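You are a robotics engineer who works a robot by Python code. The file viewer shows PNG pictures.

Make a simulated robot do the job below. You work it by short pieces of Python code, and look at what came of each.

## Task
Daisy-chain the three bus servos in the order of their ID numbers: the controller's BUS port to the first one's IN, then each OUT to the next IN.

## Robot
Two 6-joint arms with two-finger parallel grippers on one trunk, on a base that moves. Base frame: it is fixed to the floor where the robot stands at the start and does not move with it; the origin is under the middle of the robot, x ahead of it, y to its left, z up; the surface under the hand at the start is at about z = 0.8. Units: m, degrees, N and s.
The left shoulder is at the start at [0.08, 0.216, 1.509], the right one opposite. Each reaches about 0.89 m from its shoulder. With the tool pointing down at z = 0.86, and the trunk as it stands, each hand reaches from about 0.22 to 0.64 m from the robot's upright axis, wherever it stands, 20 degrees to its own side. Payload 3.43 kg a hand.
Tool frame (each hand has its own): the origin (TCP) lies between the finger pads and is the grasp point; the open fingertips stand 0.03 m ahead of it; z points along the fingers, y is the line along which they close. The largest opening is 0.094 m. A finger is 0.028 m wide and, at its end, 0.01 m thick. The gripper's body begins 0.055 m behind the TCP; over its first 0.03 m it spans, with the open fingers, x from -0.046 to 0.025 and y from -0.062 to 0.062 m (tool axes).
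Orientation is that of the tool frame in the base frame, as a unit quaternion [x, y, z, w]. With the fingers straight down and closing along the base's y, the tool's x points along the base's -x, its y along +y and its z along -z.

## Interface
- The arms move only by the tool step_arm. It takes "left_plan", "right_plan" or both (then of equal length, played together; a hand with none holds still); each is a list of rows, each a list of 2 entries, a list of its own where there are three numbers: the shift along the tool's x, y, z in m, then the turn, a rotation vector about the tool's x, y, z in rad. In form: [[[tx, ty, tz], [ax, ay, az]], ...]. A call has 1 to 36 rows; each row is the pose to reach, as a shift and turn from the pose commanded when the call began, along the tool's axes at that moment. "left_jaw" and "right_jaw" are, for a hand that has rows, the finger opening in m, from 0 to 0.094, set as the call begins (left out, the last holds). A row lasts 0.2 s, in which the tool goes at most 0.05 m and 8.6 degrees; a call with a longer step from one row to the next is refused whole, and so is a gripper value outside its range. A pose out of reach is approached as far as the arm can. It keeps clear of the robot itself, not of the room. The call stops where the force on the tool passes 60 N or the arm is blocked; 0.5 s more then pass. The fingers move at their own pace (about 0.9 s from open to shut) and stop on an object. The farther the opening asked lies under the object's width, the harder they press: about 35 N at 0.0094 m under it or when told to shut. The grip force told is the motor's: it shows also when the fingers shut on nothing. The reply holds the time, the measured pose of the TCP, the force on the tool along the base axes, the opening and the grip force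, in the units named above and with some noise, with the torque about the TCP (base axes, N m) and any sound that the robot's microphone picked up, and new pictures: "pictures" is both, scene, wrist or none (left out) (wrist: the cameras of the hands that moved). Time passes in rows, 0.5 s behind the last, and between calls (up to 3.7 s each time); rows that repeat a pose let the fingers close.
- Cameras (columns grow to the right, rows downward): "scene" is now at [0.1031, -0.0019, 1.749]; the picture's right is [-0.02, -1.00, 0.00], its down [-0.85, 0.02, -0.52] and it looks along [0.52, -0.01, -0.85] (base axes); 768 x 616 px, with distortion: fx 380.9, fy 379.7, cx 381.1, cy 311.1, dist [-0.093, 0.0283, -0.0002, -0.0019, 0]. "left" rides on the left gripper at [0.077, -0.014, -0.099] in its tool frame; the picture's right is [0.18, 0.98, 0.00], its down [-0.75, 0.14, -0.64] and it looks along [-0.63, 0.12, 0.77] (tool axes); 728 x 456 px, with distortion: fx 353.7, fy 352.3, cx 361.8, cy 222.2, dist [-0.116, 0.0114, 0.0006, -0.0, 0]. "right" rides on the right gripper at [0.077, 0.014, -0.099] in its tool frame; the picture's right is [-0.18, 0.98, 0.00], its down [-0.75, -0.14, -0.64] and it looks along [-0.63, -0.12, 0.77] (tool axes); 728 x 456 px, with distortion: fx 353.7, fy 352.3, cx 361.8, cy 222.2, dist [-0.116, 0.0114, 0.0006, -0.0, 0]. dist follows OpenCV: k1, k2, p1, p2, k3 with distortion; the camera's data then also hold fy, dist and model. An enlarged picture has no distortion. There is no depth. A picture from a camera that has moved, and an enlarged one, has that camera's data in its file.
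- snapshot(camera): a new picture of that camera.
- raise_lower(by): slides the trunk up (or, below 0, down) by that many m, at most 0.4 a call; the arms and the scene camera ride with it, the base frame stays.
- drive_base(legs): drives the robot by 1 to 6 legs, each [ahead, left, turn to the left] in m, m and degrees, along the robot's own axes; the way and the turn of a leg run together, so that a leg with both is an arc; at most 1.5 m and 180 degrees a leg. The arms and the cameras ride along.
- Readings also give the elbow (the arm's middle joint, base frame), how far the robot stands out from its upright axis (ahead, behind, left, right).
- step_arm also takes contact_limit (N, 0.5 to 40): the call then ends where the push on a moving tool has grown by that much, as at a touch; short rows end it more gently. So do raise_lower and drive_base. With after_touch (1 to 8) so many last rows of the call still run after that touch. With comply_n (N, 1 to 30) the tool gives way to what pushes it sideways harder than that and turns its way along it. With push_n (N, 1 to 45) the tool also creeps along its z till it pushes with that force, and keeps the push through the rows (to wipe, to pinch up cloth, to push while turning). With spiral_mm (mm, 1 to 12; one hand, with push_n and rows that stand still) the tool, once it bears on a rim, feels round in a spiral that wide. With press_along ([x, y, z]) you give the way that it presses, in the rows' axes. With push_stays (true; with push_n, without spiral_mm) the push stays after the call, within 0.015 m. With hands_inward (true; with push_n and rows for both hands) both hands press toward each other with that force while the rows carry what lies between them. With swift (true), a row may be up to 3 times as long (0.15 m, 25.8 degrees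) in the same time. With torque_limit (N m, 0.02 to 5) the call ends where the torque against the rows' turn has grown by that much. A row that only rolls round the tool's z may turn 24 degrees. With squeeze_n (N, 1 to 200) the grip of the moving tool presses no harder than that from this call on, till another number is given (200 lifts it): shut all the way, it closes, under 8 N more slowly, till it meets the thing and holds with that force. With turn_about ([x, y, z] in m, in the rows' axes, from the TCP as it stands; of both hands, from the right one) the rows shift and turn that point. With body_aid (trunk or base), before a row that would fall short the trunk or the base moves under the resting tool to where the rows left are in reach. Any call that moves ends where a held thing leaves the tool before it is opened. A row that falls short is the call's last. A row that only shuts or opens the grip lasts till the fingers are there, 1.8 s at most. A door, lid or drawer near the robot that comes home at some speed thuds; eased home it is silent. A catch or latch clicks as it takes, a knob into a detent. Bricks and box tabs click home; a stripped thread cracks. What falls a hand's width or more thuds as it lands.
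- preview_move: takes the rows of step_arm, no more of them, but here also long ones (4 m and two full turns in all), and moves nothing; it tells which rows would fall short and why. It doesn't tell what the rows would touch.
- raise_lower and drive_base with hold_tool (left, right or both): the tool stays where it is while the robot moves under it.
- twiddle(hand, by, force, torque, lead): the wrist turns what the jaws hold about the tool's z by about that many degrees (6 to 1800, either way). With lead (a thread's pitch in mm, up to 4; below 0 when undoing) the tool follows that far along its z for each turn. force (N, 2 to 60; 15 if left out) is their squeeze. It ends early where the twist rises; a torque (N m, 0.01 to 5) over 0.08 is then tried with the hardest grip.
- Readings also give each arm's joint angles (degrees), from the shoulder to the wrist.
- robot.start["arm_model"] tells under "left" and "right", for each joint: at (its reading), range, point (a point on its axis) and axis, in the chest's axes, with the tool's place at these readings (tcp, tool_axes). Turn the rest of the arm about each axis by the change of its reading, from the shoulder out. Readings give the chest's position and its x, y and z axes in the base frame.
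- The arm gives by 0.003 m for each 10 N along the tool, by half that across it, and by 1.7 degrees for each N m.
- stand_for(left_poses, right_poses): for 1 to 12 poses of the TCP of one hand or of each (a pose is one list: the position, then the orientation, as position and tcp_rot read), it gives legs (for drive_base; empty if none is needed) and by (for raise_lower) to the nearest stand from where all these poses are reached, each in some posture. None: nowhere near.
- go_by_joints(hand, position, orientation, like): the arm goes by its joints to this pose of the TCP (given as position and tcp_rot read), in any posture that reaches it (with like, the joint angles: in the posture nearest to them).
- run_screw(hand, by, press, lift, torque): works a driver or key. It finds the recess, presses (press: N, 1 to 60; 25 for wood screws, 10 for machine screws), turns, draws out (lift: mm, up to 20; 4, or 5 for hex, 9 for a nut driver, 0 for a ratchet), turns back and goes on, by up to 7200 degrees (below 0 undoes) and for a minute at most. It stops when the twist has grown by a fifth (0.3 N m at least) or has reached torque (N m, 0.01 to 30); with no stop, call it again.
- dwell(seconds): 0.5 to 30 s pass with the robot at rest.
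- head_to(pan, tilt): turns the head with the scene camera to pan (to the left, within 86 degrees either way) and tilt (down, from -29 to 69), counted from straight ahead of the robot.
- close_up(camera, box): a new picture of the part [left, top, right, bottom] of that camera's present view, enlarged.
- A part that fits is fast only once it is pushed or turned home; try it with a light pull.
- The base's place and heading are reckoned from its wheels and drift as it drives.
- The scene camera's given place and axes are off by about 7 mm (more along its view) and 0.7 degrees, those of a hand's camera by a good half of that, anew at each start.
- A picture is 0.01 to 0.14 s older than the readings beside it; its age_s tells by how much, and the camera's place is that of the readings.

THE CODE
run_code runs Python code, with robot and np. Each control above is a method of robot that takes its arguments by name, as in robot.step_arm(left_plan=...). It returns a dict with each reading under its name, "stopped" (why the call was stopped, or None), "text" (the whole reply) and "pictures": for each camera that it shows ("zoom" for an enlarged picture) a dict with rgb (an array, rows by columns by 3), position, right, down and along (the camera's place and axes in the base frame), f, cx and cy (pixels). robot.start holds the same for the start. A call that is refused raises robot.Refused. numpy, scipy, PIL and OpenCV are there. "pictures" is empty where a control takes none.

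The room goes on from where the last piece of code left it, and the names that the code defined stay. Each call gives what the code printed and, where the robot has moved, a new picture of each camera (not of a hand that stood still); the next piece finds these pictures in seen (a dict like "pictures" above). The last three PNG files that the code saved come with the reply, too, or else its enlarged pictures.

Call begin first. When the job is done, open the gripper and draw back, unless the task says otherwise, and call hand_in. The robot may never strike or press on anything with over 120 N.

Request:
begin()

```text
The code runs in /workdir/runs/start0.
t: 0.0
left_position: [0.5909, 0.2409, 1.0492]
left_tcp_rot: [0.0, 1.0, 0.0, 0.0]
left_ft_force: [0.2, 1.0, -0.2]
left_ft_torque: [-0.01, -0.01, 0.0]
left_opening: 0.0941
left_gripper_force: 0.1
left_joint angles: [2.8, 26.7, 0.0, 79.3, 0.0, -106.1, -2.8]
left_elbow: [0.2755, 0.2255, 1.2012]
right_position: [0.4508, -0.3035, 1.0493]
right_tcp_rot: [-0.001, 1.0, 0.0, 0.0]
right_ft_force: [-0.5, 0.0, -0.7]
right_ft_torque: [-0.01, -0.03, -0.01]
right_opening: 0.094
right_gripper_force: 0.0
right_joint angles: [13.4, 6.5, 0.0, 108.7, 0.0, -115.1, -13.5]
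right_elbow: [0.1527, -0.2352, 1.153]
trunk travel left (down, up): [-0.84, 0.0]
robot x, y, heading: [-0.001, -0.0036, 0.1]
stands out: [0.637, 0.332, 0.304, 0.366]
chest position: [0.0003, -0.0, 1.5093]
chest axes: [[1.0, 0.0, -0.0002], [0.0, 1.0, 0.0], [0.0002, 0.0, 1.0]]
head pan, tilt: [-1.4, 58.4]
at 0 s; pictures: scene, right, left
```

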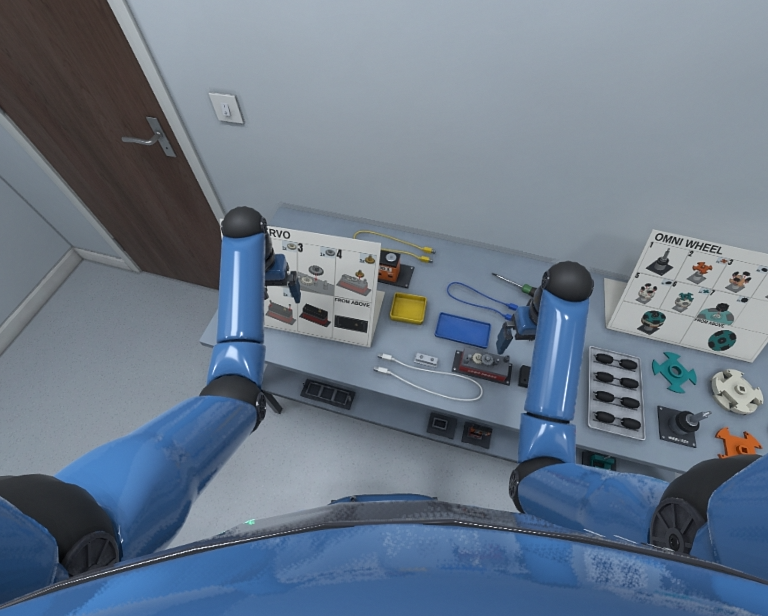

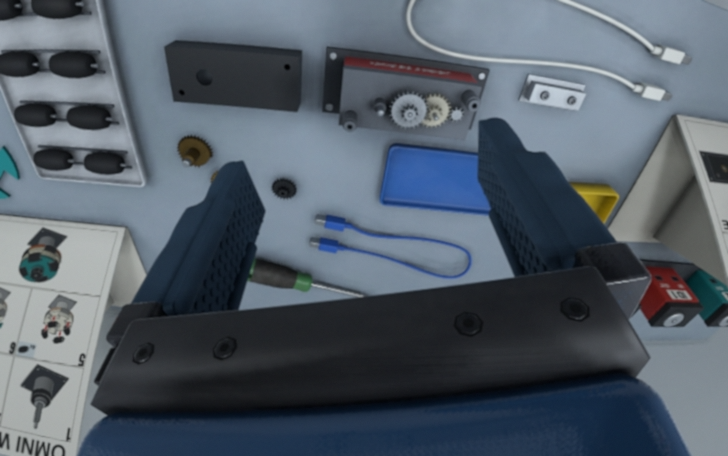

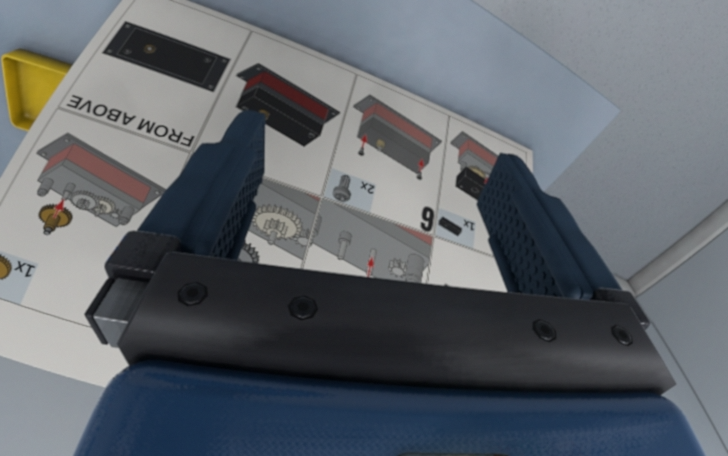

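```python
print(robot.start.keys())
for k,v in robot.start.items():
    if k not in ('pictures','text'): print(k, v)
r=robot.close_up(camera='scene', box=[260,190,460,350])
r=robot.close_up(camera='scene', box=[360,260,560,420])
r=robot.close_up(camera='scene', box=[280,350,520,500])
print(r['text'])
```

```text
dict_keys(['stopped', 'text', 't', 'left_position', 'left_tcp_rot', 'left_ft_force', 'left_ft_torque', 'left_opening', 'left_gripper_force', 'left_joint angles', 'left_elbow', 'right_position', 'right_tcp_rot', 'right_ft_force', 'right_ft_torque', 'right_opening', 'right_gripper_force', 'right_joint angles', 'right_elbow', 'trunk travel left (down, up)', 'robot x, y, heading', 'stands out', 'chest position', 'chest axes', 'head pan, tilt', 'pictures', 'arm_model'])
stopped None
t 0.0
left_position [0.5909, 0.2409, 1.0492]
left_tcp_rot [0.0, 1.0, 0.0, 0.0]
left_ft_force [0.2, 1.0, -0.2]
left_ft_torque [-0.01, -0.01, 0.0]
left_opening 0.0941
left_gripper_force 0.1
left_joint angles [2.8, 26.7, 0.0, 79.3, 0.0, -106.1, -2.8]
left_elbow [0.2755, 0.2255, 1.2012]
right_position [0.4508, -0.3035, 1.0493]
right_tcp_rot [-0.001, 1.0, 0.0, 0.0]
right_ft_force [-0.5, 0.0, -0.7]
right_ft_torque [-0.01, -0.03, -0.01]
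right_opening 0.094
right_gripper_force 0.0
right_joint angles [13.4, 6.5, 0.0, 108.7, 0.0, -115.1, -13.5]
right_elbow [0.1527, -0.2352, 1.153]
trunk travel left (down, up) [-0.84, 0.0]
robot x, y, heading [-0.001, -0.0036, 0.1]
stands out [0.637, 0.332, 0.304, 0.366]
chest position [0.0003, -0.0, 1.5093]
chest axes [[1.0, 0.0, -0.0002], [0.0, 1.0, 0.0], [0.0002, 0.0, 1.0]]
head pan, tilt [-1.4, 58.4]
arm_model {'left': {'at': [2.78, 26.73, 0.0, 79.35, 0.0, -106.09, -2.78], 'range': [[-107.0, 107.0], [-66.0, 124.0], [0.0, 0.0], [2.0, 147.0], [-164.0, 164.0], [-115.0, 115.0], [-172.0, 172.0]], 'point': [[0.0796, 0.2156, 0.1021], [0.0796, 0.2156, 0.0002], [0.1285, 0.218, -0.0969], [0.2756, 0.2252, -0.3068], [0.3833, 0.2304, -0.3142], [0.5906, 0.2404, -0.2543], [0.5906, 0.2404, -0.3243]], 'axis': [[-0.0002, 0.0, 1.0], [0.0485, -0.9988, 0.0], [0.0, 0.0, 0.0], [0.0485, -0.9988, 0.0], [-0.9597, -0.0466, -0.2773], [0.0485, -0.9988, 0.0], [-0.0002, 0.0, 1.0]], 'slides': [False, False, False, False, False, False, False], 'tcp': [0.5906, 0.2404, -0.4593], 'tool_axes': [[-1.0, 0.0, -0.0002], [0.0, 1.0, 0.0], [0.0002, 0.0, -1.0]]}, 'right': {'at': [13.45, 6.46, 0.0, 108.66, -0.01, -115.13, -13.45], 'range': [[-107.0, 107.0], [-66.0, 124.0], [0.0, 0.0], [2.0, 147.0], [-164.0, 164.0], [-115.0, 115.0], [-172.0, 172.0]], 'point': [[0.0796, -0.2156, 0.1021], [0.0796, -0.2156, 0.0002], [0.0916, -0.2185, -0.1078], [0.1552, -0.2337, -0.3557], [0.2599, -0.2587, -0.3461], [0.45, -0.3042, -0.2543], [0.4501, -0.3042, -0.3243]], 'axis': [[0.0002, 0.0, -1.0], [-0.2325, -0.9726, 0.0], [0.0, 0.0, 0.0], [-0.2325, -0.9726, 0.0], [0.8805, -0.2105, 0.4248], [-0.2326, -0.9726, 0.0], [0.0002, -0.0001, -1.0]], 'slides': [False, False, False, False, False, False, False], 'tcp': [0.4501, -0.3042, -0.4593],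 'tool_axes': [[-1.0, 0.0, -0.0002], [0.0, 1.0, -0.0001], [0.0002, -0.0001, -1.0]]}}
3.10 times; it has an f, cx and cy of its own
at 0 s; pictures: 002_zoom.png, 003_zoom.png, 004_zoom.png
```

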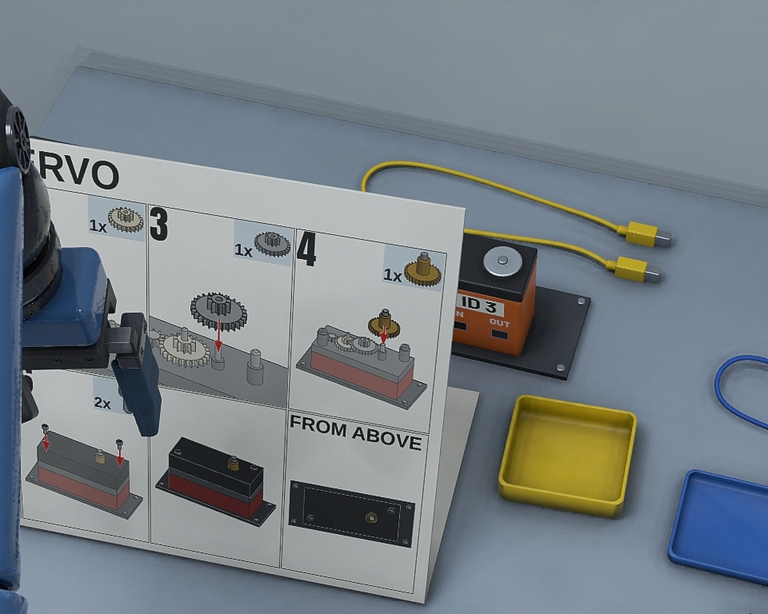

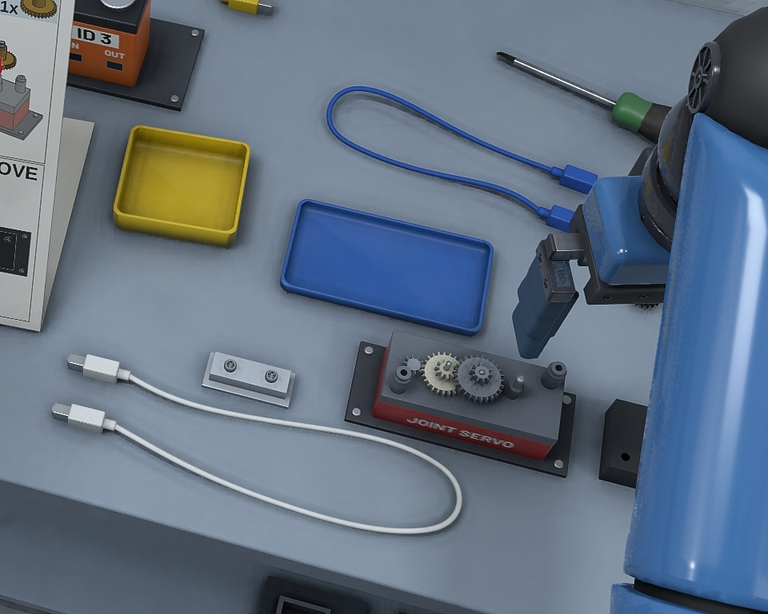

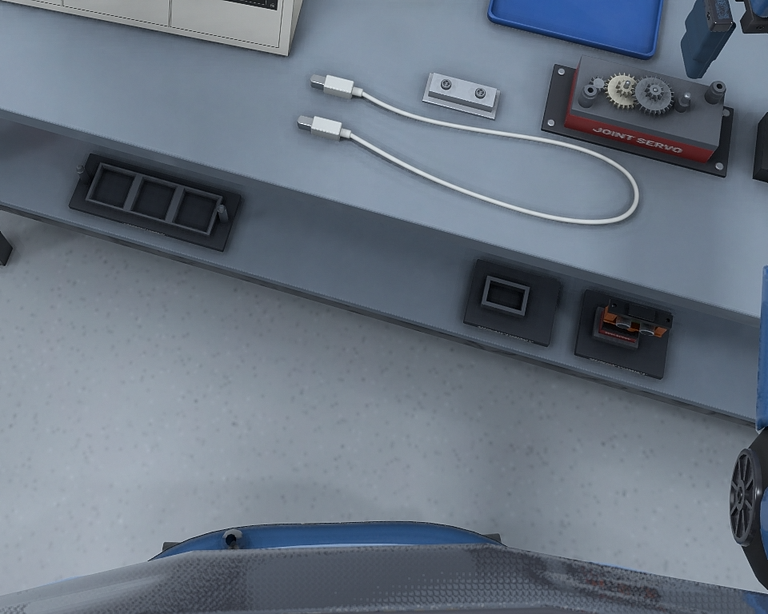

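```python
import numpy as np, cv2
from scipy.spatial.transform import Rotation as Rot
from PIL import Image
np.set_printoptions(precision=4, suppress=True)
P0=robot.start['pictures']
for k,v in P0.items():
    print(k,{a:(b if a!='rgb' else b.shape) for a,b in v.items()})
def ray(p,u,v):
    fx=p['f']; fy=p.get('fy',fx)
    if p.get('dist') is not None:
        K=np.array([[fx,0,p['cx']],[0,fy,p['cy']],[0,0,1.]])
        x,y=cv2.undistortPointsIter(np.array([[[u,v]]],float),K,np.array(p['dist'],float),None,None,(3,100,1e-9))[0,0]
    else:
        x,y=(u-p['cx'])/fx,(v-p['cy'])/fy
    d=np.array(p['right'])*x+np.array(p['down'])*y+np.array(p['along'])
    return np.array(p['position'],float), d/np.linalg.norm(d)
def onz(p,u,v,z):
    o,d=ray(p,u,v); return o+d*(z-o[2])/d[2]
def proj(p,X):
    X=np.atleast_2d(np.array(X,float))-np.array(p['position'])
    c=np.stack([X@np.array(p['right']),X@np.array(p['down']),X@np.array(p['along'])],1)
    fx=p['f']; fy=p.get('fy',fx)
    K=np.array([[fx,0,p['cx']],[0,fy,p['cy']],[0,0,1.]])
    d=np.array(p['dist'],float) if p.get('dist') is not None else np.zeros(5)
    return cv2.projectPoints(c,np.zeros(3),np.zeros(3),K,d)[0][:,0,:]
def tri(obs):
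    A=np.zeros((3,3));b=np.zeros(3);R=[]
    for p,u,v in obs:
        o,d=ray(p,u,v);M=np.eye(3)-np.outer(d,d);A+=M;b+=M@o;R.append((o,M))
    X=np.linalg.solve(A,b)
    return X,[round(float(np.linalg.norm(M@(X-o))),4) for o,M in R]
S=P0['scene'];Lp=P0['left'];Rp=P0['right']
for n,(u,v) in dict(edgeL=(200,343),edgeR=(520,436),backL=(281,207),backR=(600,276),cardBR=(371,347),cardback=(384,292),railR=(408,289),white1=(385,357),white2=(382,370),yel1=(427,250),yel2=(424,260),blue1=(510,307),blue2=(506,317)).items():
    print(n,onz(S,u,v,0.8))
print(tri([(S,385,357),(Rp,672,56)]),tri([(S,382,370),(Rp,653,93)]))
print(tri([(S,385,357),(Rp,653,93)]),tri([(S,382,370),(Rp,672,56)]))
```

```text
scene {'position': array([ 0.1031, -0.0019,  1.749 ]), 'right': array([-0.0249, -0.9997,  0.    ]), 'down': array([-0.8517,  0.0213, -0.5237]), 'along': array([ 0.5235, -0.0131, -0.8519]), 'f': 380.9, 'cx': 381.1, 'cy': 311.1, 'fy': 379.7, 'dist': array([-0.093 ,  0.0283, -0.0002, -0.0019,  0.    ]), 'model': 'radial', 'age_s': 0.037, 'rgb': (616, 768, 3)}
right {'position': array([ 0.3735, -0.2892,  1.1498]), 'right': array([0.1838, 0.983 , 0.0001]), 'down': array([ 0.7533, -0.1409,  0.6424]), 'along': array([ 0.6315, -0.1179, -0.7664]), 'f': 353.7, 'cx': 361.8, 'cy': 222.2, 'fy': 352.3, 'dist': array([-0.116 ,  0.0114,  0.0006, -0.    ,  0.    ]), 'model': 'radial', 'age_s': 0.032, 'rgb': (456, 728, 3)}
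left {'position': array([0.5154, 0.2256, 1.1473]), 'right': array([-0.1843,  0.9829, -0.0007]), 'down': array([0.7527, 0.1416, 0.643 ]), 'along': array([ 0.632 ,  0.118 , -0.7659]), 'f': 353.7, 'cx': 361.8, 'cy': 222.2, 'fy': 352.3, 'dist': array([-0.116 ,  0.0114,  0.0006, -0.    ,  0.    ]), 'model': 'radial', 'age_s': 0.049, 'rgb': (456, 728, 3)}
edgeL [0.5926 0.4984 0.8   ]
edgeR [ 0.3129 -0.3523  0.8   ]
backL [1.1325 0.3293 0.8   ]
backR [ 0.8013 -0.7232  0.8   ]
cardBR [0.5701 0.0143 0.8   ]
cardback [ 0.7539 -0.0269  0.8   ]
railR [ 0.7632 -0.1001  0.8   ]
white1 [ 0.5387 -0.0235  0.8   ]
white2 [ 0.5007 -0.0143  0.8   ]
yel1 [ 0.9171 -0.1721  0.8   ]
yel2 [ 0.8753 -0.1586  0.8   ]
blue1 [ 0.691  -0.4011  0.8   ]
blue2 [ 0.6568 -0.382   0.8   ]
(array([ 0.4999, -0.0238,  0.8475]), [0.0155, 0.0155]) (array([ 0.5154, -0.0154,  0.8108]), [0.0178, 0.0178])
(array([ 0.5276, -0.0229,  0.8253]), [0.0005, 0.0005]) (array([ 0.49  , -0.0139,  0.8274]), [0.0008, 0.0008])
at 0 s; pictures: none, as the robot has not moved
```

```python
ST=dict(robot.start)
def upd(r):
    global ST
    for k,v in r.items():
        if k not in('pictures',): ST[k]=v
    return r
def pose(h):
    return np.array(ST[h+'_position'],float), Rot.from_quat(ST[h+'_tcp_rot'])
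def rows_to(h,wps,step=0.035,ang=6.0,start=None):
    p0,R0=pose(h) if start is None else start
    rows=[];pp,Rp_=p0,R0
    for p,R in wps:
        p=np.array(p,float)
        if R is None: R=Rp_
        dr=(Rp_.inv()*R).as_rotvec()
        n=max(1,int(np.ceil(max(np.linalg.norm(p-pp)/step,np.degrees(np.linalg.norm(dr))/ang))))
        for i in range(1,n+1):
            t=i/n;pi=pp+(p-pp)*t;Ri=Rp_*Rot.from_rotvec(dr*t)
            rows.append([R0.inv().apply(pi-p0).tolist(),(R0.inv()*Ri).as_rotvec().tolist()])
        pp,Rp_=p,R
    return rows
def rep(h,r=None):
    p,R=pose(h)
    print(h,'p',p,'z',R.apply([0,0,1]).round(3),'y',R.apply([0,1,0]).round(3),'F',ST[h+'_ft_force'],'T',ST[h+'_ft_torque'],'open',ST[h+'_opening'],'grip',ST[h+'_gripper_force'],'stop',ST.get('stopped'))
def move(h,p,R=None,step=0.035,ang=6.0,jaw=None,hold=0,quiet=False,**kw):
    rows=rows_to(h,[(p,R)],step,ang)
    while len(rows)+hold>36:
        a={h+'_plan':rows[:30]}
        if jaw is not None:a[h+'_jaw']=jaw
        r=upd(robot.step_arm(**a,**kw))
        if r['stopped']: rep(h); return r
        rows=rows_to(h,[(p,R)],step,ang)
    rows+= [rows[-1]]*hold
    a={h+'_plan':rows}
    if jaw is not None:a[h+'_jaw']=jaw
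    r=upd(robot.step_arm(**a,**kw))
    if not quiet or r['stopped']: rep(h)
    return r
def prev(h,wps):
    rows=rows_to(h,wps,step=0.12,ang=20)
    r=robot.preview_move(**{h+'_plan':rows}); print(r['text']); return r
def Rdown(yaw=0,pitch=0,roll=0):
    # yaw about base z; pitch>0 leans the fingers forward (along heading); roll about heading
    return Rot.from_euler('z',yaw,degrees=True)*Rot.from_euler('x',roll,degrees=True)*Rot.from_euler('y',-pitch,degrees=True)*Rot.from_quat([0,1,0,0])
def snap(c):
    r=robot.snapshot(camera=c); return r['pictures'][c]
def zoom(c,box):
    r=robot.close_up(camera=c,box=[int(b) for b in box]); return r['pictures']['zoom']
def save(p,name,rot=False,scale=1):
    a=p['rgb'] if isinstance(p,dict) else p
    im=Image.fromarray(np.asarray(a).astype(np.uint8))
    if rot: im=im.rotate(180)
    if scale!=1: im=im.resize((int(im.width*scale),int(im.height*scale)),Image.LANCZOS)
    im.save(name)
prev('left',[([0.59,0.24,1.25],Rdown(0,0)),([0.72,0.18,1.28],Rdown(-18,0))])
prev('left',[([0.59,0.24,1.25],Rdown(0,0)),([0.78,0.18,1.28],Rdown(-18,0))])
```

```text
left hand would fall short: row 1, 2, 3, 4 (row 1: joint 5 at its end (1 is at the shoulder); short by 0.043 m and 0.0 degrees; the last pose is in reach with the trunk moved by -0.25 m; with body_aid the robot looks for a place from which the rows are in reach)
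left hand would fall short: row 1, 2, 3, 4 (row 1: joint 5 at its end (1 is at the shoulder); short by 0.043 m and 0.0 degrees; no clear posture reaches the last pose from here; it does with the tool turned by [14.0, -27.0, 0.0] degrees about the base axes; with body_aid the robot looks for a place from which the rows are in reach)
at 0 s; pictures: scene
```

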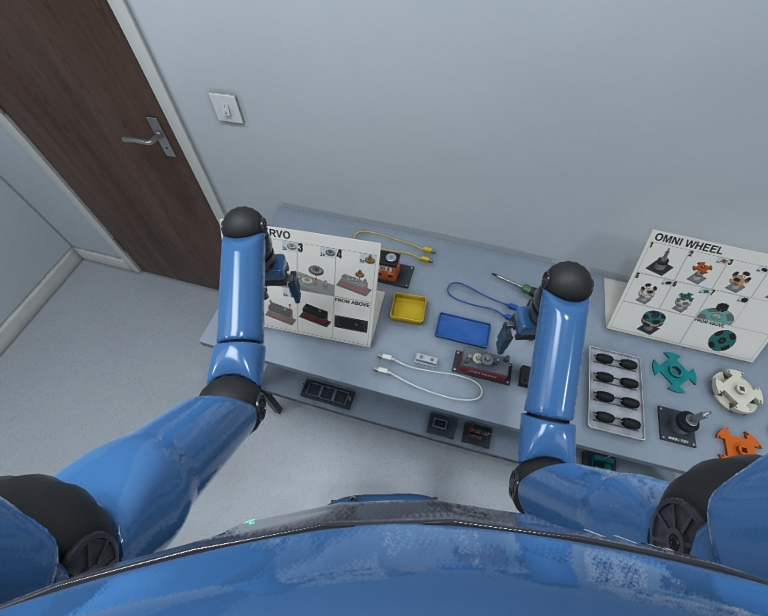

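```python
prev('right',[([0.66,-0.22,1.06],Rdown(50,25))])
r=move('right',[0.66,-0.22,1.06],Rdown(50,25),pictures='both')
A1=r['pictures']
save(A1['right'],'a.png',rot=True,scale=1.5)
```

```text
every row is in reach
right p [ 0.6599 -0.2208  1.0572] z [ 0.269  0.325 -0.907] y [-0.764  0.645  0.005] F [0.0, 0.1, 0.9] T [0.0, 0.0, -0.02] open 0.094 grip 0.1 stop None
at 3 s; pictures: scene, right, a.png
```

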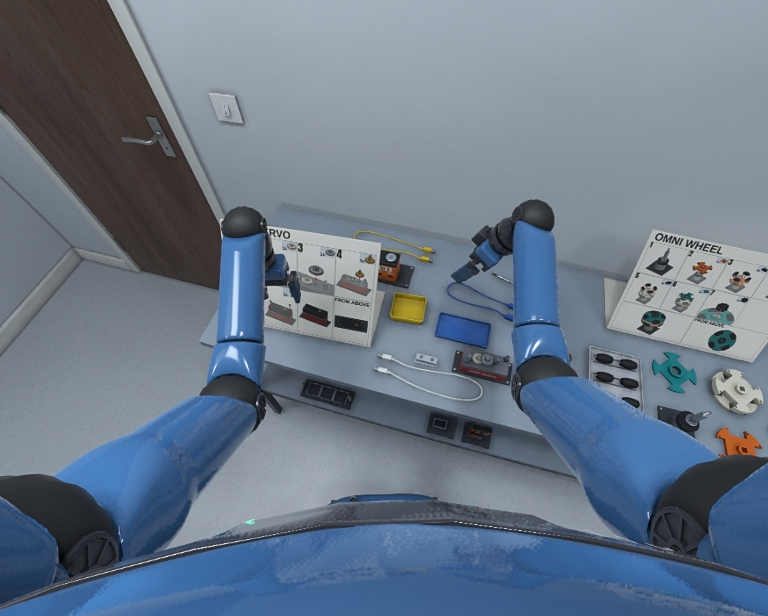

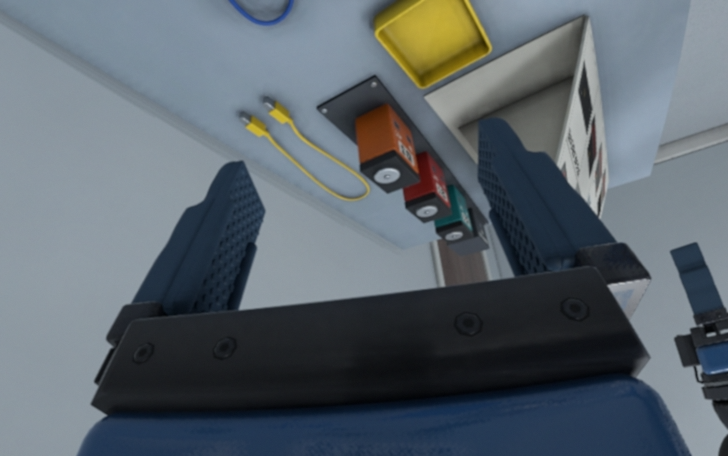

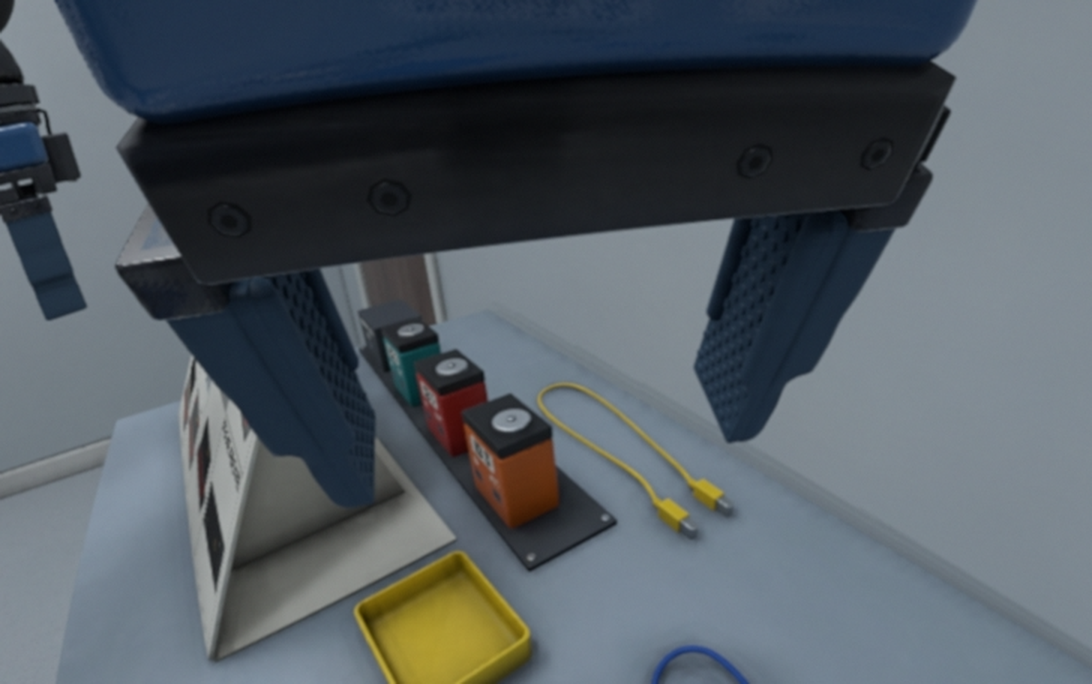

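```python
z=zoom('right',[330,80,560,270]); save(z,'z1.png',rot=True,scale=1.3)
r=move('right',[0.70,-0.10,1.10],Rdown(50,15),pictures='both')
A2=r['pictures']
save(A2['right'],'a.png',rot=True,scale=1.5)
```

```text
right p [ 0.6997 -0.1004  1.1013] z [ 0.168  0.193 -0.967] y [-0.768  0.64  -0.006] F [-0.4, -0.5, 0.7] T [-0.01, -0.01, 0.02] open 0.094 grip 0.0 stop None
at 4 s; pictures: scene, right, z1.png, a.png
```

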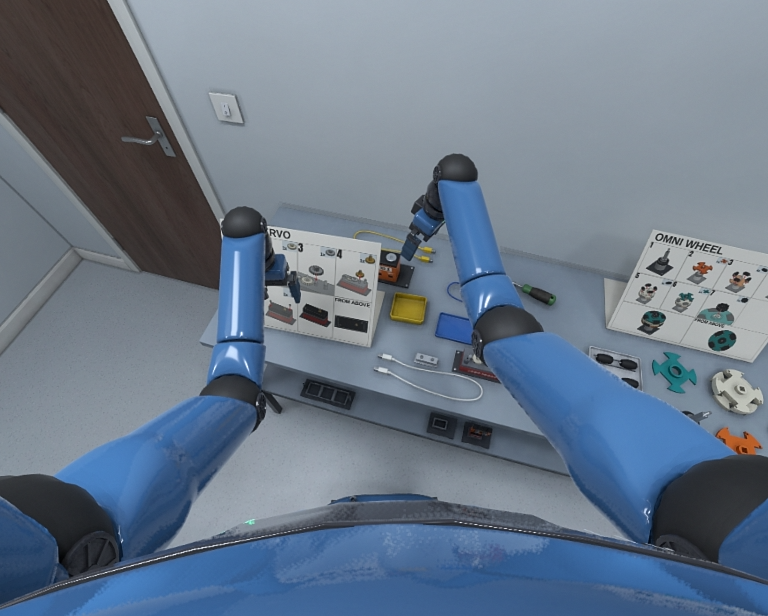

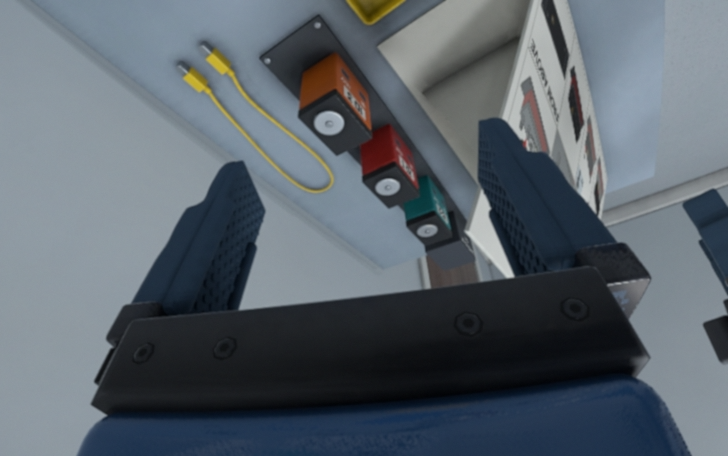

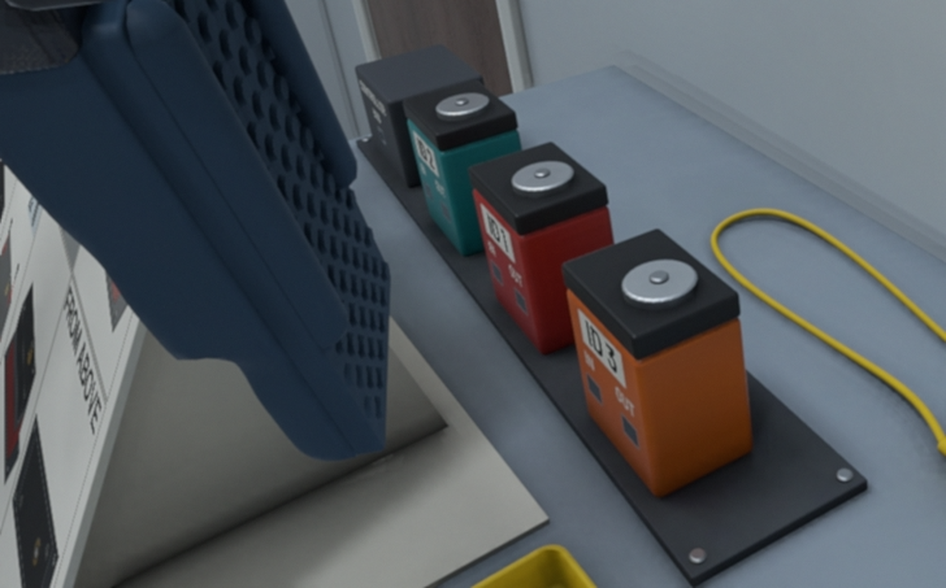

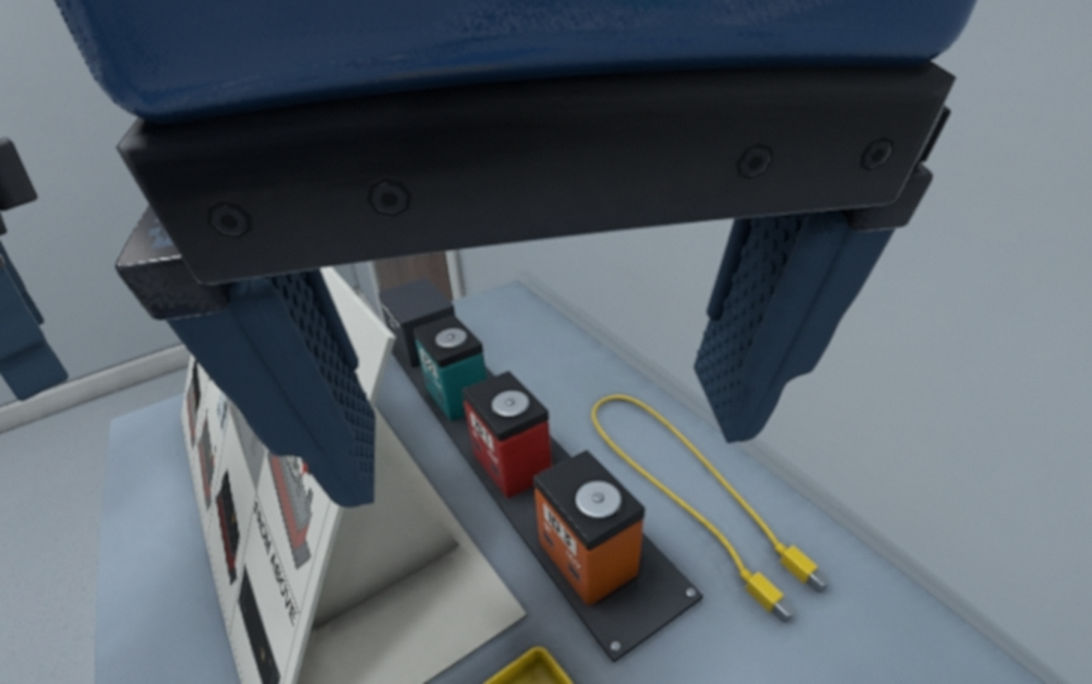

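```python
def r15(u,v): return (727.5-(u+0.5)/1.5+0.5-0.5, 455.5-(v+0.5)/1.5+0.5-0.5)
a1=A1['right'];a2=A2['right']
print('rail FR',tri([(a1,*r15(530,569)),(a2,*r15(616,659)),(S,408,288)]))
print('rail BR',tri([(a1,*r15(616,521)),(a2,*r15(703,596)),(S,414,267.5)]))
print('card base BR',tri([(a1,*r15(456,539)),(a2,*r15(525,614)),(S,384.5,292)]))
print('card base FR',tri([(a1,*r15(212,658)),(S,370.5,347)]))
print('card top R',tri([(a2,*r15(392,338)),(S,381,244)]))
print('wedge back',tri([(a1,*r15(403,492)),(a2,*r15(458,545))]))
print('horn3',tri([(a1,*r15(510,418)),(a2,*r15(598,497)),(S,391,257.5)]))
print('horn1',tri([(a1,*r15(451,367)),(a2,*r15(510,402))]))
print('horn2',tri([(a1,*r15(410,329)),(a2,*r15(450,337))]))
print('y1',tri([(a1,*r15(707,493)),(a2,*r15(800,564)),(S,427,251)]))
print('y2',tri([(a1,*r15(672,514)),(a2,*r15(764,590)),(S,424,260)]))
print('table FL',tri([(a1,*r15(118,420)),(S,200,343)]))
print('table BL',tri([(a1,*r15(487,311)),(a2,*r15(514,282)),(S,281,207)]))
for n,(u,v) in dict(edgeL=(200,343),edgeR=(520,433),backL=(281,207),backR=(600,276),cardFL=(262,328)).items():
    print(n,onz(S,u,v,0.82))
```

```text
rail FR (array([ 0.7563, -0.096 ,  0.8169]), [0.0015, 0.0041, 0.0029])
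rail BR (array([ 0.8311, -0.1196,  0.8184]), [0.0019, 0.0036, 0.0024])
card base BR (array([ 0.7452, -0.0262,  0.8137]), [0.0018, 0.0035, 0.002])
card base FR (array([0.565 , 0.0163, 0.8146]), [0.0021, 0.0021])
card top R (array([ 0.7049, -0.0168,  1.0717]), [0.0001, 0.0001])
wedge back (array([0.7587, 0.0634, 0.805 ]), [0.0004, 0.0004])
horn3 (array([ 0.802 , -0.046 ,  0.9042]), [0.0019, 0.0032, 0.0017])
horn1 (array([0.8489, 0.0794, 0.8898]), [0.0005, 0.0005])
horn2 (array([0.8824, 0.191 , 0.8926]), [0.0001, 0.0001])
y1 (array([ 0.8943, -0.1658,  0.8224]), [0.0012, 0.0027, 0.002])
y2 (array([ 0.8596, -0.1529,  0.8203]), [0.0013, 0.0034, 0.0025])
table FL (array([0.5975, 0.5002, 0.8008]), [0.0048, 0.0048])
table BL (array([1.1184, 0.3274, 0.8079]), [0.0034, 0.0039, 0.0041])
edgeL [0.5823 0.4879 0.82  ]
edgeR [ 0.3157 -0.3463  0.82  ]
backL [1.1108 0.3223 0.82  ]
backR [ 0.7866 -0.708   0.82  ]
cardFL [0.6264 0.3194 0.82  ]
at 4 s; pictures: none, as the robot has not moved
```

```python
r=move('right',[0.50,-0.32,1.06],Rdown(0,0))
r=upd(robot.head_to(pan=-55,tilt=40)); H1=r['pictures']['scene']; save(H1,'h1.png',scale=1.3)
r=upd(robot.head_to(pan=60,tilt=35)); H2=r['pictures']['scene']; save(H2,'h2.png',scale=1.3)
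r=upd(robot.head_to(pan=-85,tilt=25)); H3=r['pictures']['scene']; save(H3,'h3.png',scale=1.3)
r=upd(robot.head_to(pan=0,tilt=52))
```

```text
right p [ 0.4978 -0.3186  1.0608] z [-0.002  0.01  -1.   ] y [0.002 1.    0.01 ] F [0.2, -0.1, -0.3] T [0.02, -0.01, -0.03] open 0.094 grip 0.0 stop None
at 15 s; pictures: scene, right, h1.png, h2.png, h3.png
```

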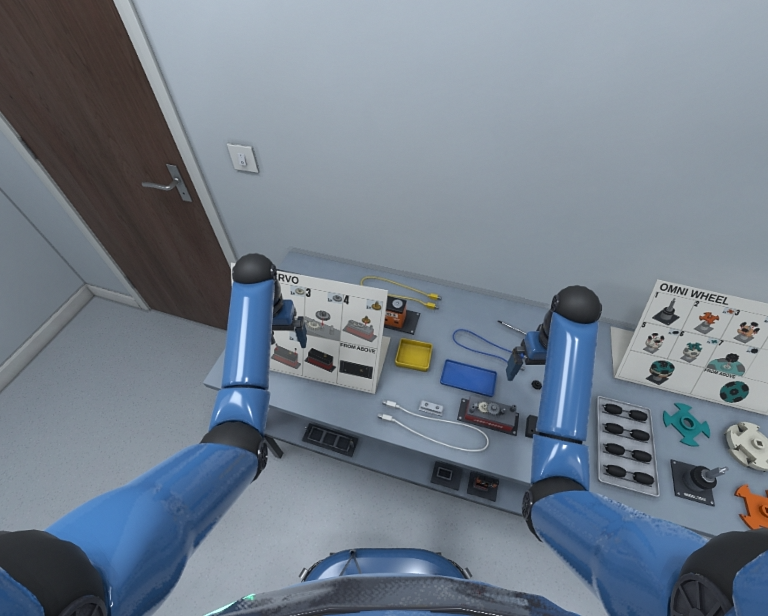

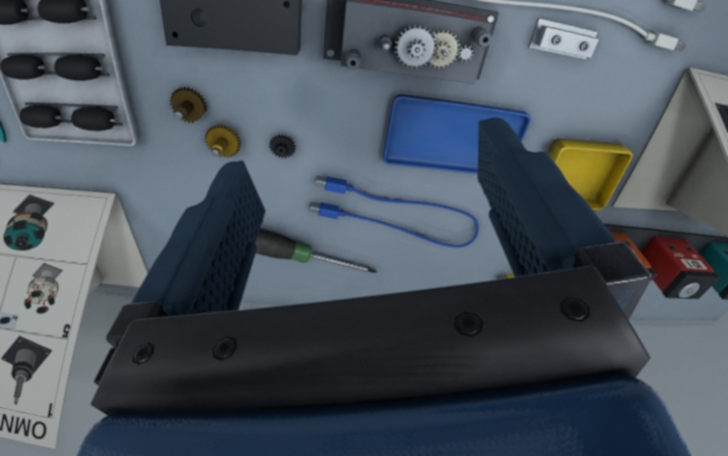

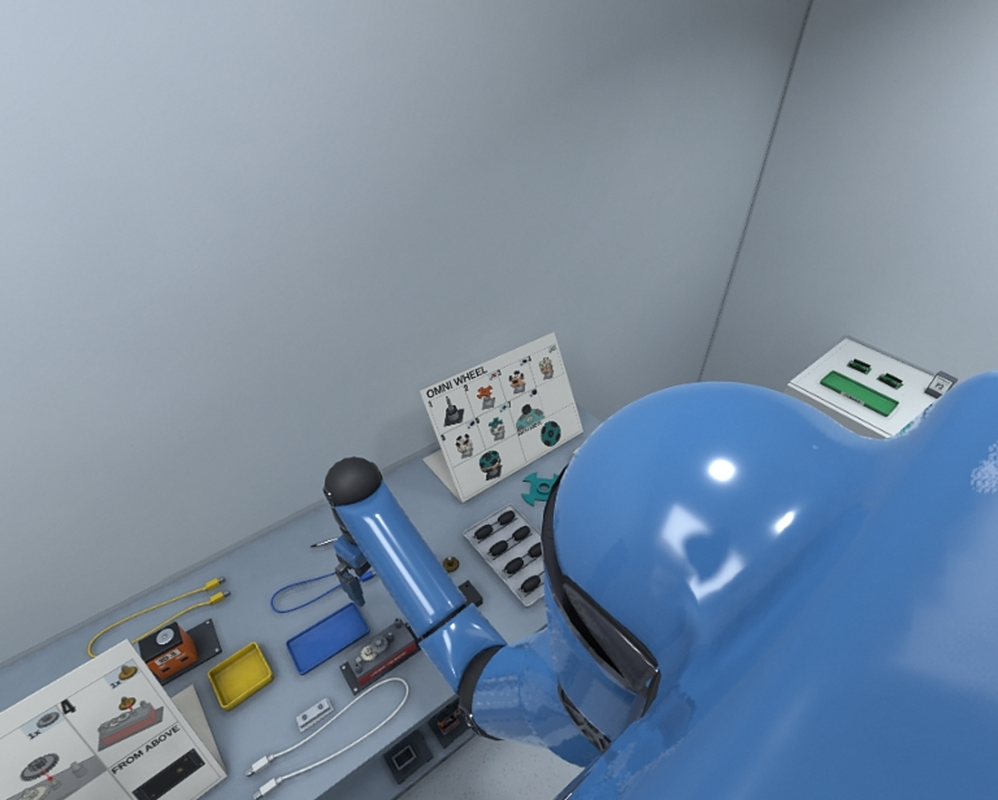

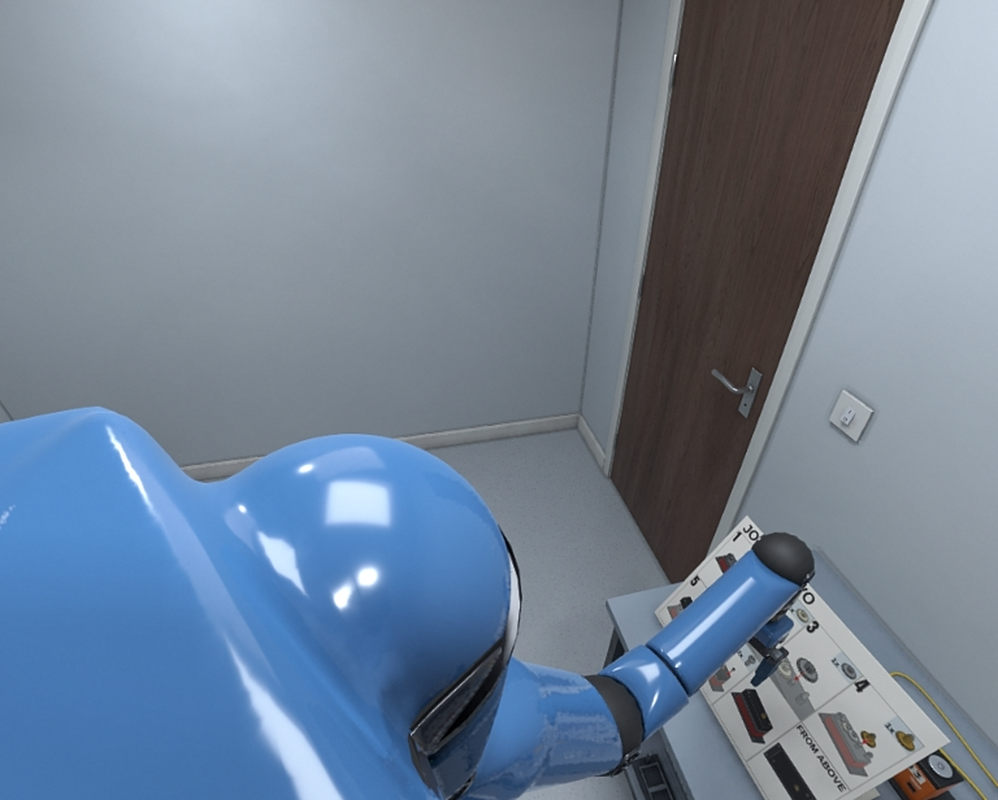

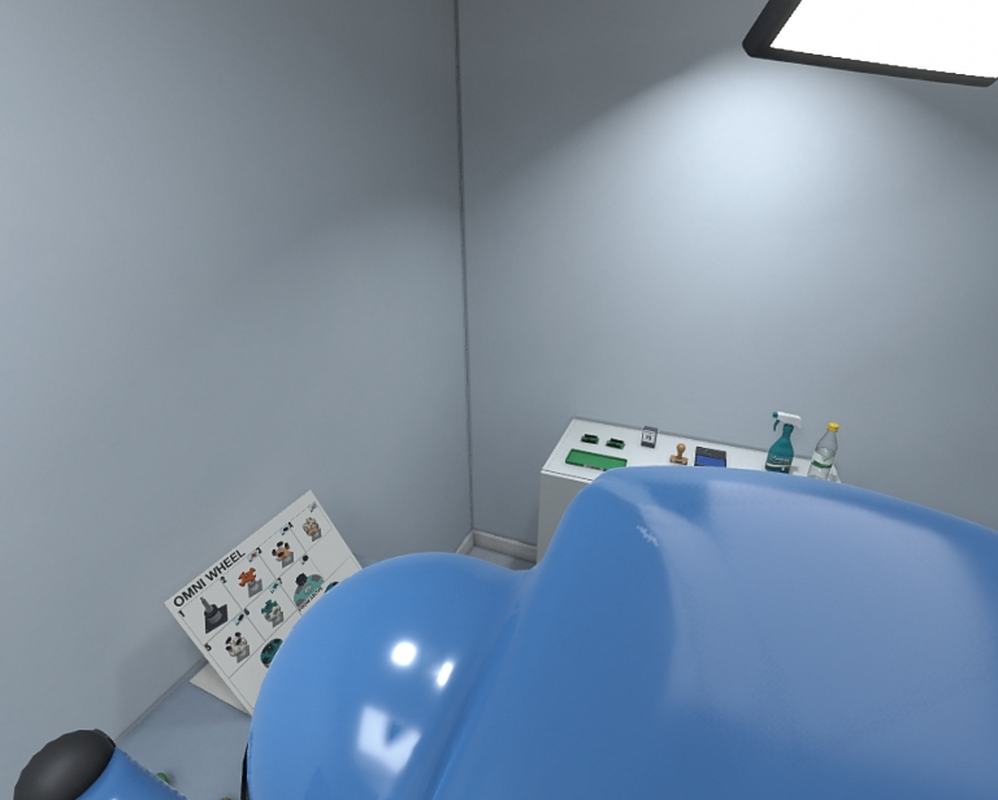

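```python
prev('left',[([0.52,0.45,1.08],Rdown(0,0)),([0.66,0.58,1.12],Rdown(-50,10)),([0.76,0.56,1.12],Rdown(-75,15))])
prev('left',[([0.52,0.45,1.08],Rdown(0,0)),([0.66,0.58,1.12],Rdown(-40,15)),([0.72,0.54,1.12],Rdown(-50,20))])
print(onz(H2,748/1.3,516/1.3,1.07),onz(H2,949/1.3,740/1.3,1.07),onz(H2,655/1.3,613/1.3,0.815),onz(H2,606/1.3,599/1.3,0.815))
```

```text
left hand would fall short: row 5, 6, 7 (row 5: the arm is stretched; short by 0.023 m and 6.0 degrees; no clear posture reaches the last pose from here; it does with the base 0.141 m ahead and 0.141 to the left; with body_aid the robot looks for a place from which the rows are in reach)
left hand would fall short: row 5, 6 (row 5: the arm is stretched; short by 0.014 m and 3.0 degrees; no clear posture reaches the last pose from here; it does with the base 0.1 m ahead and 0.0 to the left and the trunk moved by -0.15; with body_aid the robot looks for a place from which the rows are in reach)
[0.8215 0.3908 1.07  ] [ 0.7201 -0.0128  1.07  ] [0.6727 0.4238 0.815 ] [0.6037 0.5062 0.815 ]
at 15 s; pictures: scene
```

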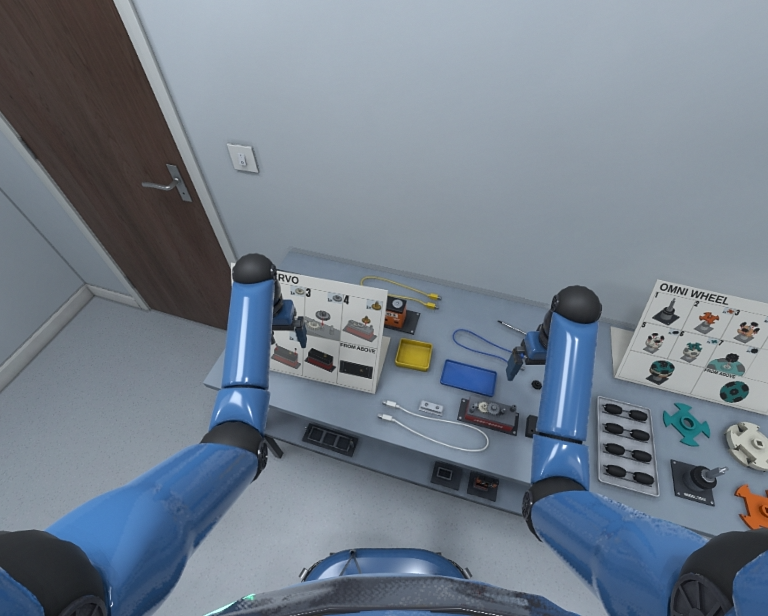

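```python
move('left',[0.42,0.30,1.06],Rdown(0,0))
move('right',[0.43,-0.30,1.06],Rdown(0,0))
print(ST['stands out'])
r=upd(robot.drive_base(legs=[[0,0,-17.7],[0,0.33,0],[0.07,0,0]]))
print(r['text'])
B1=r['pictures']['scene']
```

```text
left p [0.4673 0.2844 1.0534] z [ 0.006 -0.002 -1.   ] y [ 0.     1.    -0.002] F [0.2, -1.0, 0.1] T [0.0, 0.02, 0.0] open 0.0941 grip 0.1 stop None
right p [ 0.4771 -0.3119  1.0578] z [ 0.008 -0.002 -1.   ] y [ 0.     1.    -0.002] F [0.4, -0.2, -0.6] T [0.0, 0.02, 0.01] open 0.094 grip 0.0 stop None
[0.523, 0.332, 0.345, 0.373]
t: 21.9
left_position: [0.6925, 0.4129, 1.0521]
left_tcp_rot: [0.152, 0.988, 0.0, 0.001]
left_ft_force: [1.0, 0.1, 0.0]
left_ft_torque: [-0.01, 0.0, 0.0]
left_opening: 0.0941
left_gripper_force: 0.0
left_joint angles: [10.0, 8.5, 0.0, 107.1, 0.1, -115.3, -9.9]
left_elbow: [0.3912, 0.4539, 1.158]
right_position: [0.5231, -0.1571, 1.0579]
right_tcp_rot: [0.151, 0.989, -0.001, 0.003]
right_ft_force: [0.6, -0.9, 0.6]
right_ft_torque: [0.02, -0.04, -0.01]
right_opening: 0.094
right_gripper_force: 0.1
right_joint angles: [13.6, 10.8, 0.0, 104.8, 0.0, -115.2, -13.6]
right_elbow: [0.2637, -0.0004, 1.1591]
trunk travel left (down, up): [-0.84, 0.0]
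robot x, y, heading: [0.1569, 0.2818, -17.4]
stands out: [0.524, 0.377, 0.372, 0.374]
chest position: [0.1625, 0.282, 1.5091]
chest axes: [[0.9539, -0.3002, -0.0012], [0.3002, 0.9539, 0.0004], [0.001, -0.0007, 1.0]]
head pan, tilt: [-0.1, 52.1]
at 22 s; pictures: scene, right, left
```

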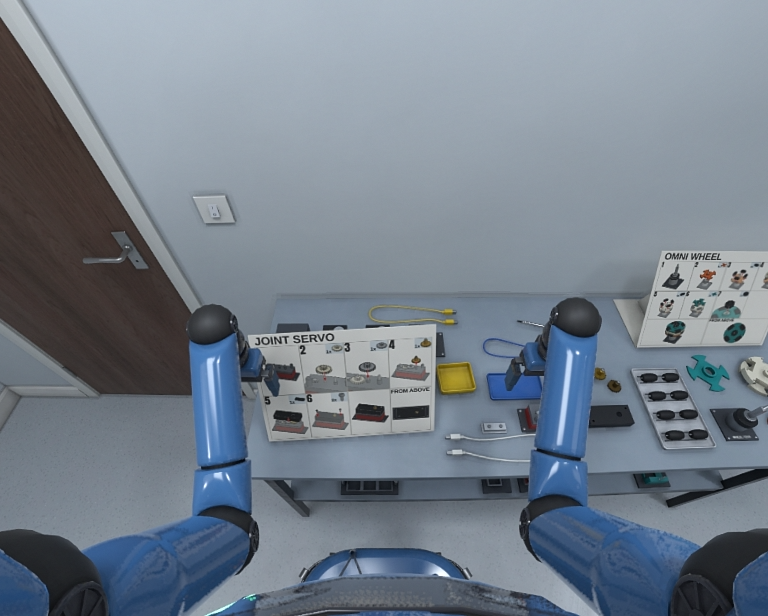

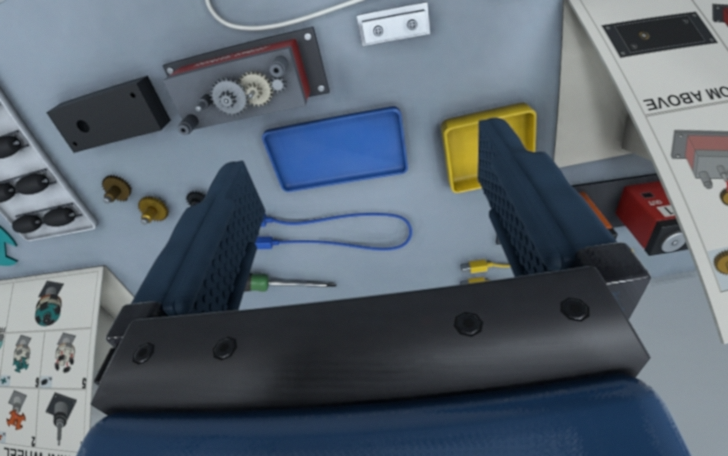

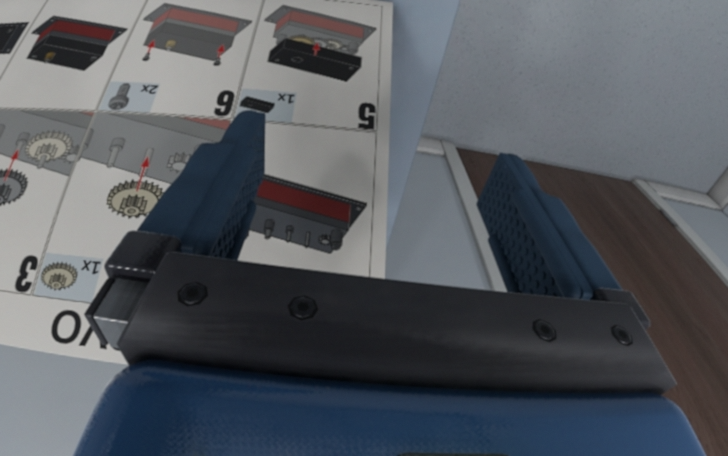

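```python
HB=-17.5
RB=Rot.from_euler('z',HB,degrees=True)
def W(v,u,z): return RB.apply([v,u,z])
def Bc(X): return RB.inv().apply(np.array(X,float))
def Rb(yaw=0,pitch=0,roll=0): return Rdown(HB+yaw,pitch,roll)
def rep(h,r=None):
    p,R=pose(h)
    print(h,'B',Bc(p),'z',Bc(R.apply([0,0,1])).round(3),'y',Bc(R.apply([0,1,0])).round(3),'F',Bc(ST[h+'_ft_force']).round(1),'T',Bc(ST[h+'_ft_torque']).round(2),'open',ST[h+'_opening'],'grip',ST[h+'_gripper_force'],'stop',ST.get('stopped'))
rep('left');rep('right')
for n,(u,v,z) in dict(cTL=(248,335,1.07),cTR=(436,324,1.07),cBL=(270,442,.815),cBR=(434,431,.815),tBL=(279,298,.815),tBR=(600,299,.815),tF1=(260,478,.815),tF2=(700,470,.815),railFR=(445,356,.82),railBR=(443,332,.82)).items():
    print(n,Bc(onz(B1,u,v,z)))
prev('left',[(W(0.55,0.75,1.08),Rb(0,0)),(W(0.70,0.76,1.08),Rb(-60,15))])
prev('left',[(W(0.55,0.75,1.08),Rb(0,0)),(W(0.74,0.72,1.08),Rb(-70,10))])
```

```text
left B [0.5363 0.602  1.0521] z [ 0.002  0.    -1.   ] y [-0.  1.  0.] F [0.9 0.4 0. ] T [-0.01 -0.    0.  ] open 0.0941 grip 0.0 stop None
right B [0.5461 0.0075 1.0579] z [ 0.006 -0.001 -1.   ] y [-0.002  1.    -0.001] F [ 0.8 -0.7  0.6] T [ 0.03 -0.03 -0.01] open 0.094 grip 0.1 stop None
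cTL [0.6477 0.6106 1.07  ]
cTR [0.6775 0.1954 1.07  ]
cBL [0.496  0.5962 0.815 ]
cBR [0.5254 0.1837 0.815 ]
tBL [0.9666 0.6482 0.815 ]
tBR [ 0.9623 -0.4095  0.815 ]
tF1 [0.408 0.606 0.815]
tF2 [ 0.4079 -0.4783  0.815 ]
railFR [0.7447 0.1348 0.82  ]
railBR [0.8286 0.1323 0.82  ]
left hand would fall short: row 1, 2 (row 1: joint 5 at its end (1 is at the shoulder); short by 0.048 m and 0.0 degrees; another posture of the arm reaches the last pose; with body_aid the robot looks for a place from which the rows are in reach)
left hand would fall short: row 1, 2 (row 1: joint 5 at its end (1 is at the shoulder); short by 0.048 m and 0.0 degrees; another posture of the arm reaches the last pose; with body_aid the robot looks for a place from which the rows are in reach)
at 22 s; pictures: scene
```

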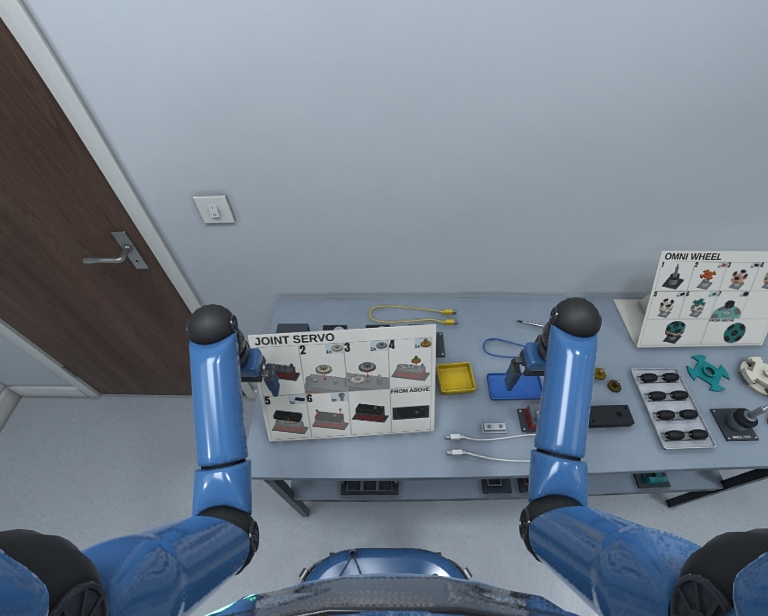

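```python
prev('left',[(W(0.55,0.76,1.03),Rb(0,5)),(W(0.72,0.76,1.0),Rb(-70,10))])
move('left',W(0.55,0.76,1.03),Rb(0,5))
r=move('left',W(0.72,0.76,1.0),Rb(-70,10),pictures='both'); C1=r['pictures']
save(C1['left'],'a.png',rot=True,scale=1.5)
```

```text
every row is in reach
left B [0.5469 0.7591 1.033 ] z [ 0.091 -0.002 -0.996] y [ 0.004  1.    -0.002] F [-0.3  0.1  0.1] T [ 0.02  0.01 -0.01] open 0.0941 grip 0.0 stop None
left B [0.7135 0.7609 1.0008] z [ 0.065 -0.158 -0.985] y [ 0.923  0.386 -0.001] F [ 0.8 -0.6  0.5] T [-0.01  0.03 -0.01] open 0.0941 grip 0.1 stop None
at 26 s; pictures: scene, left, a.png
```

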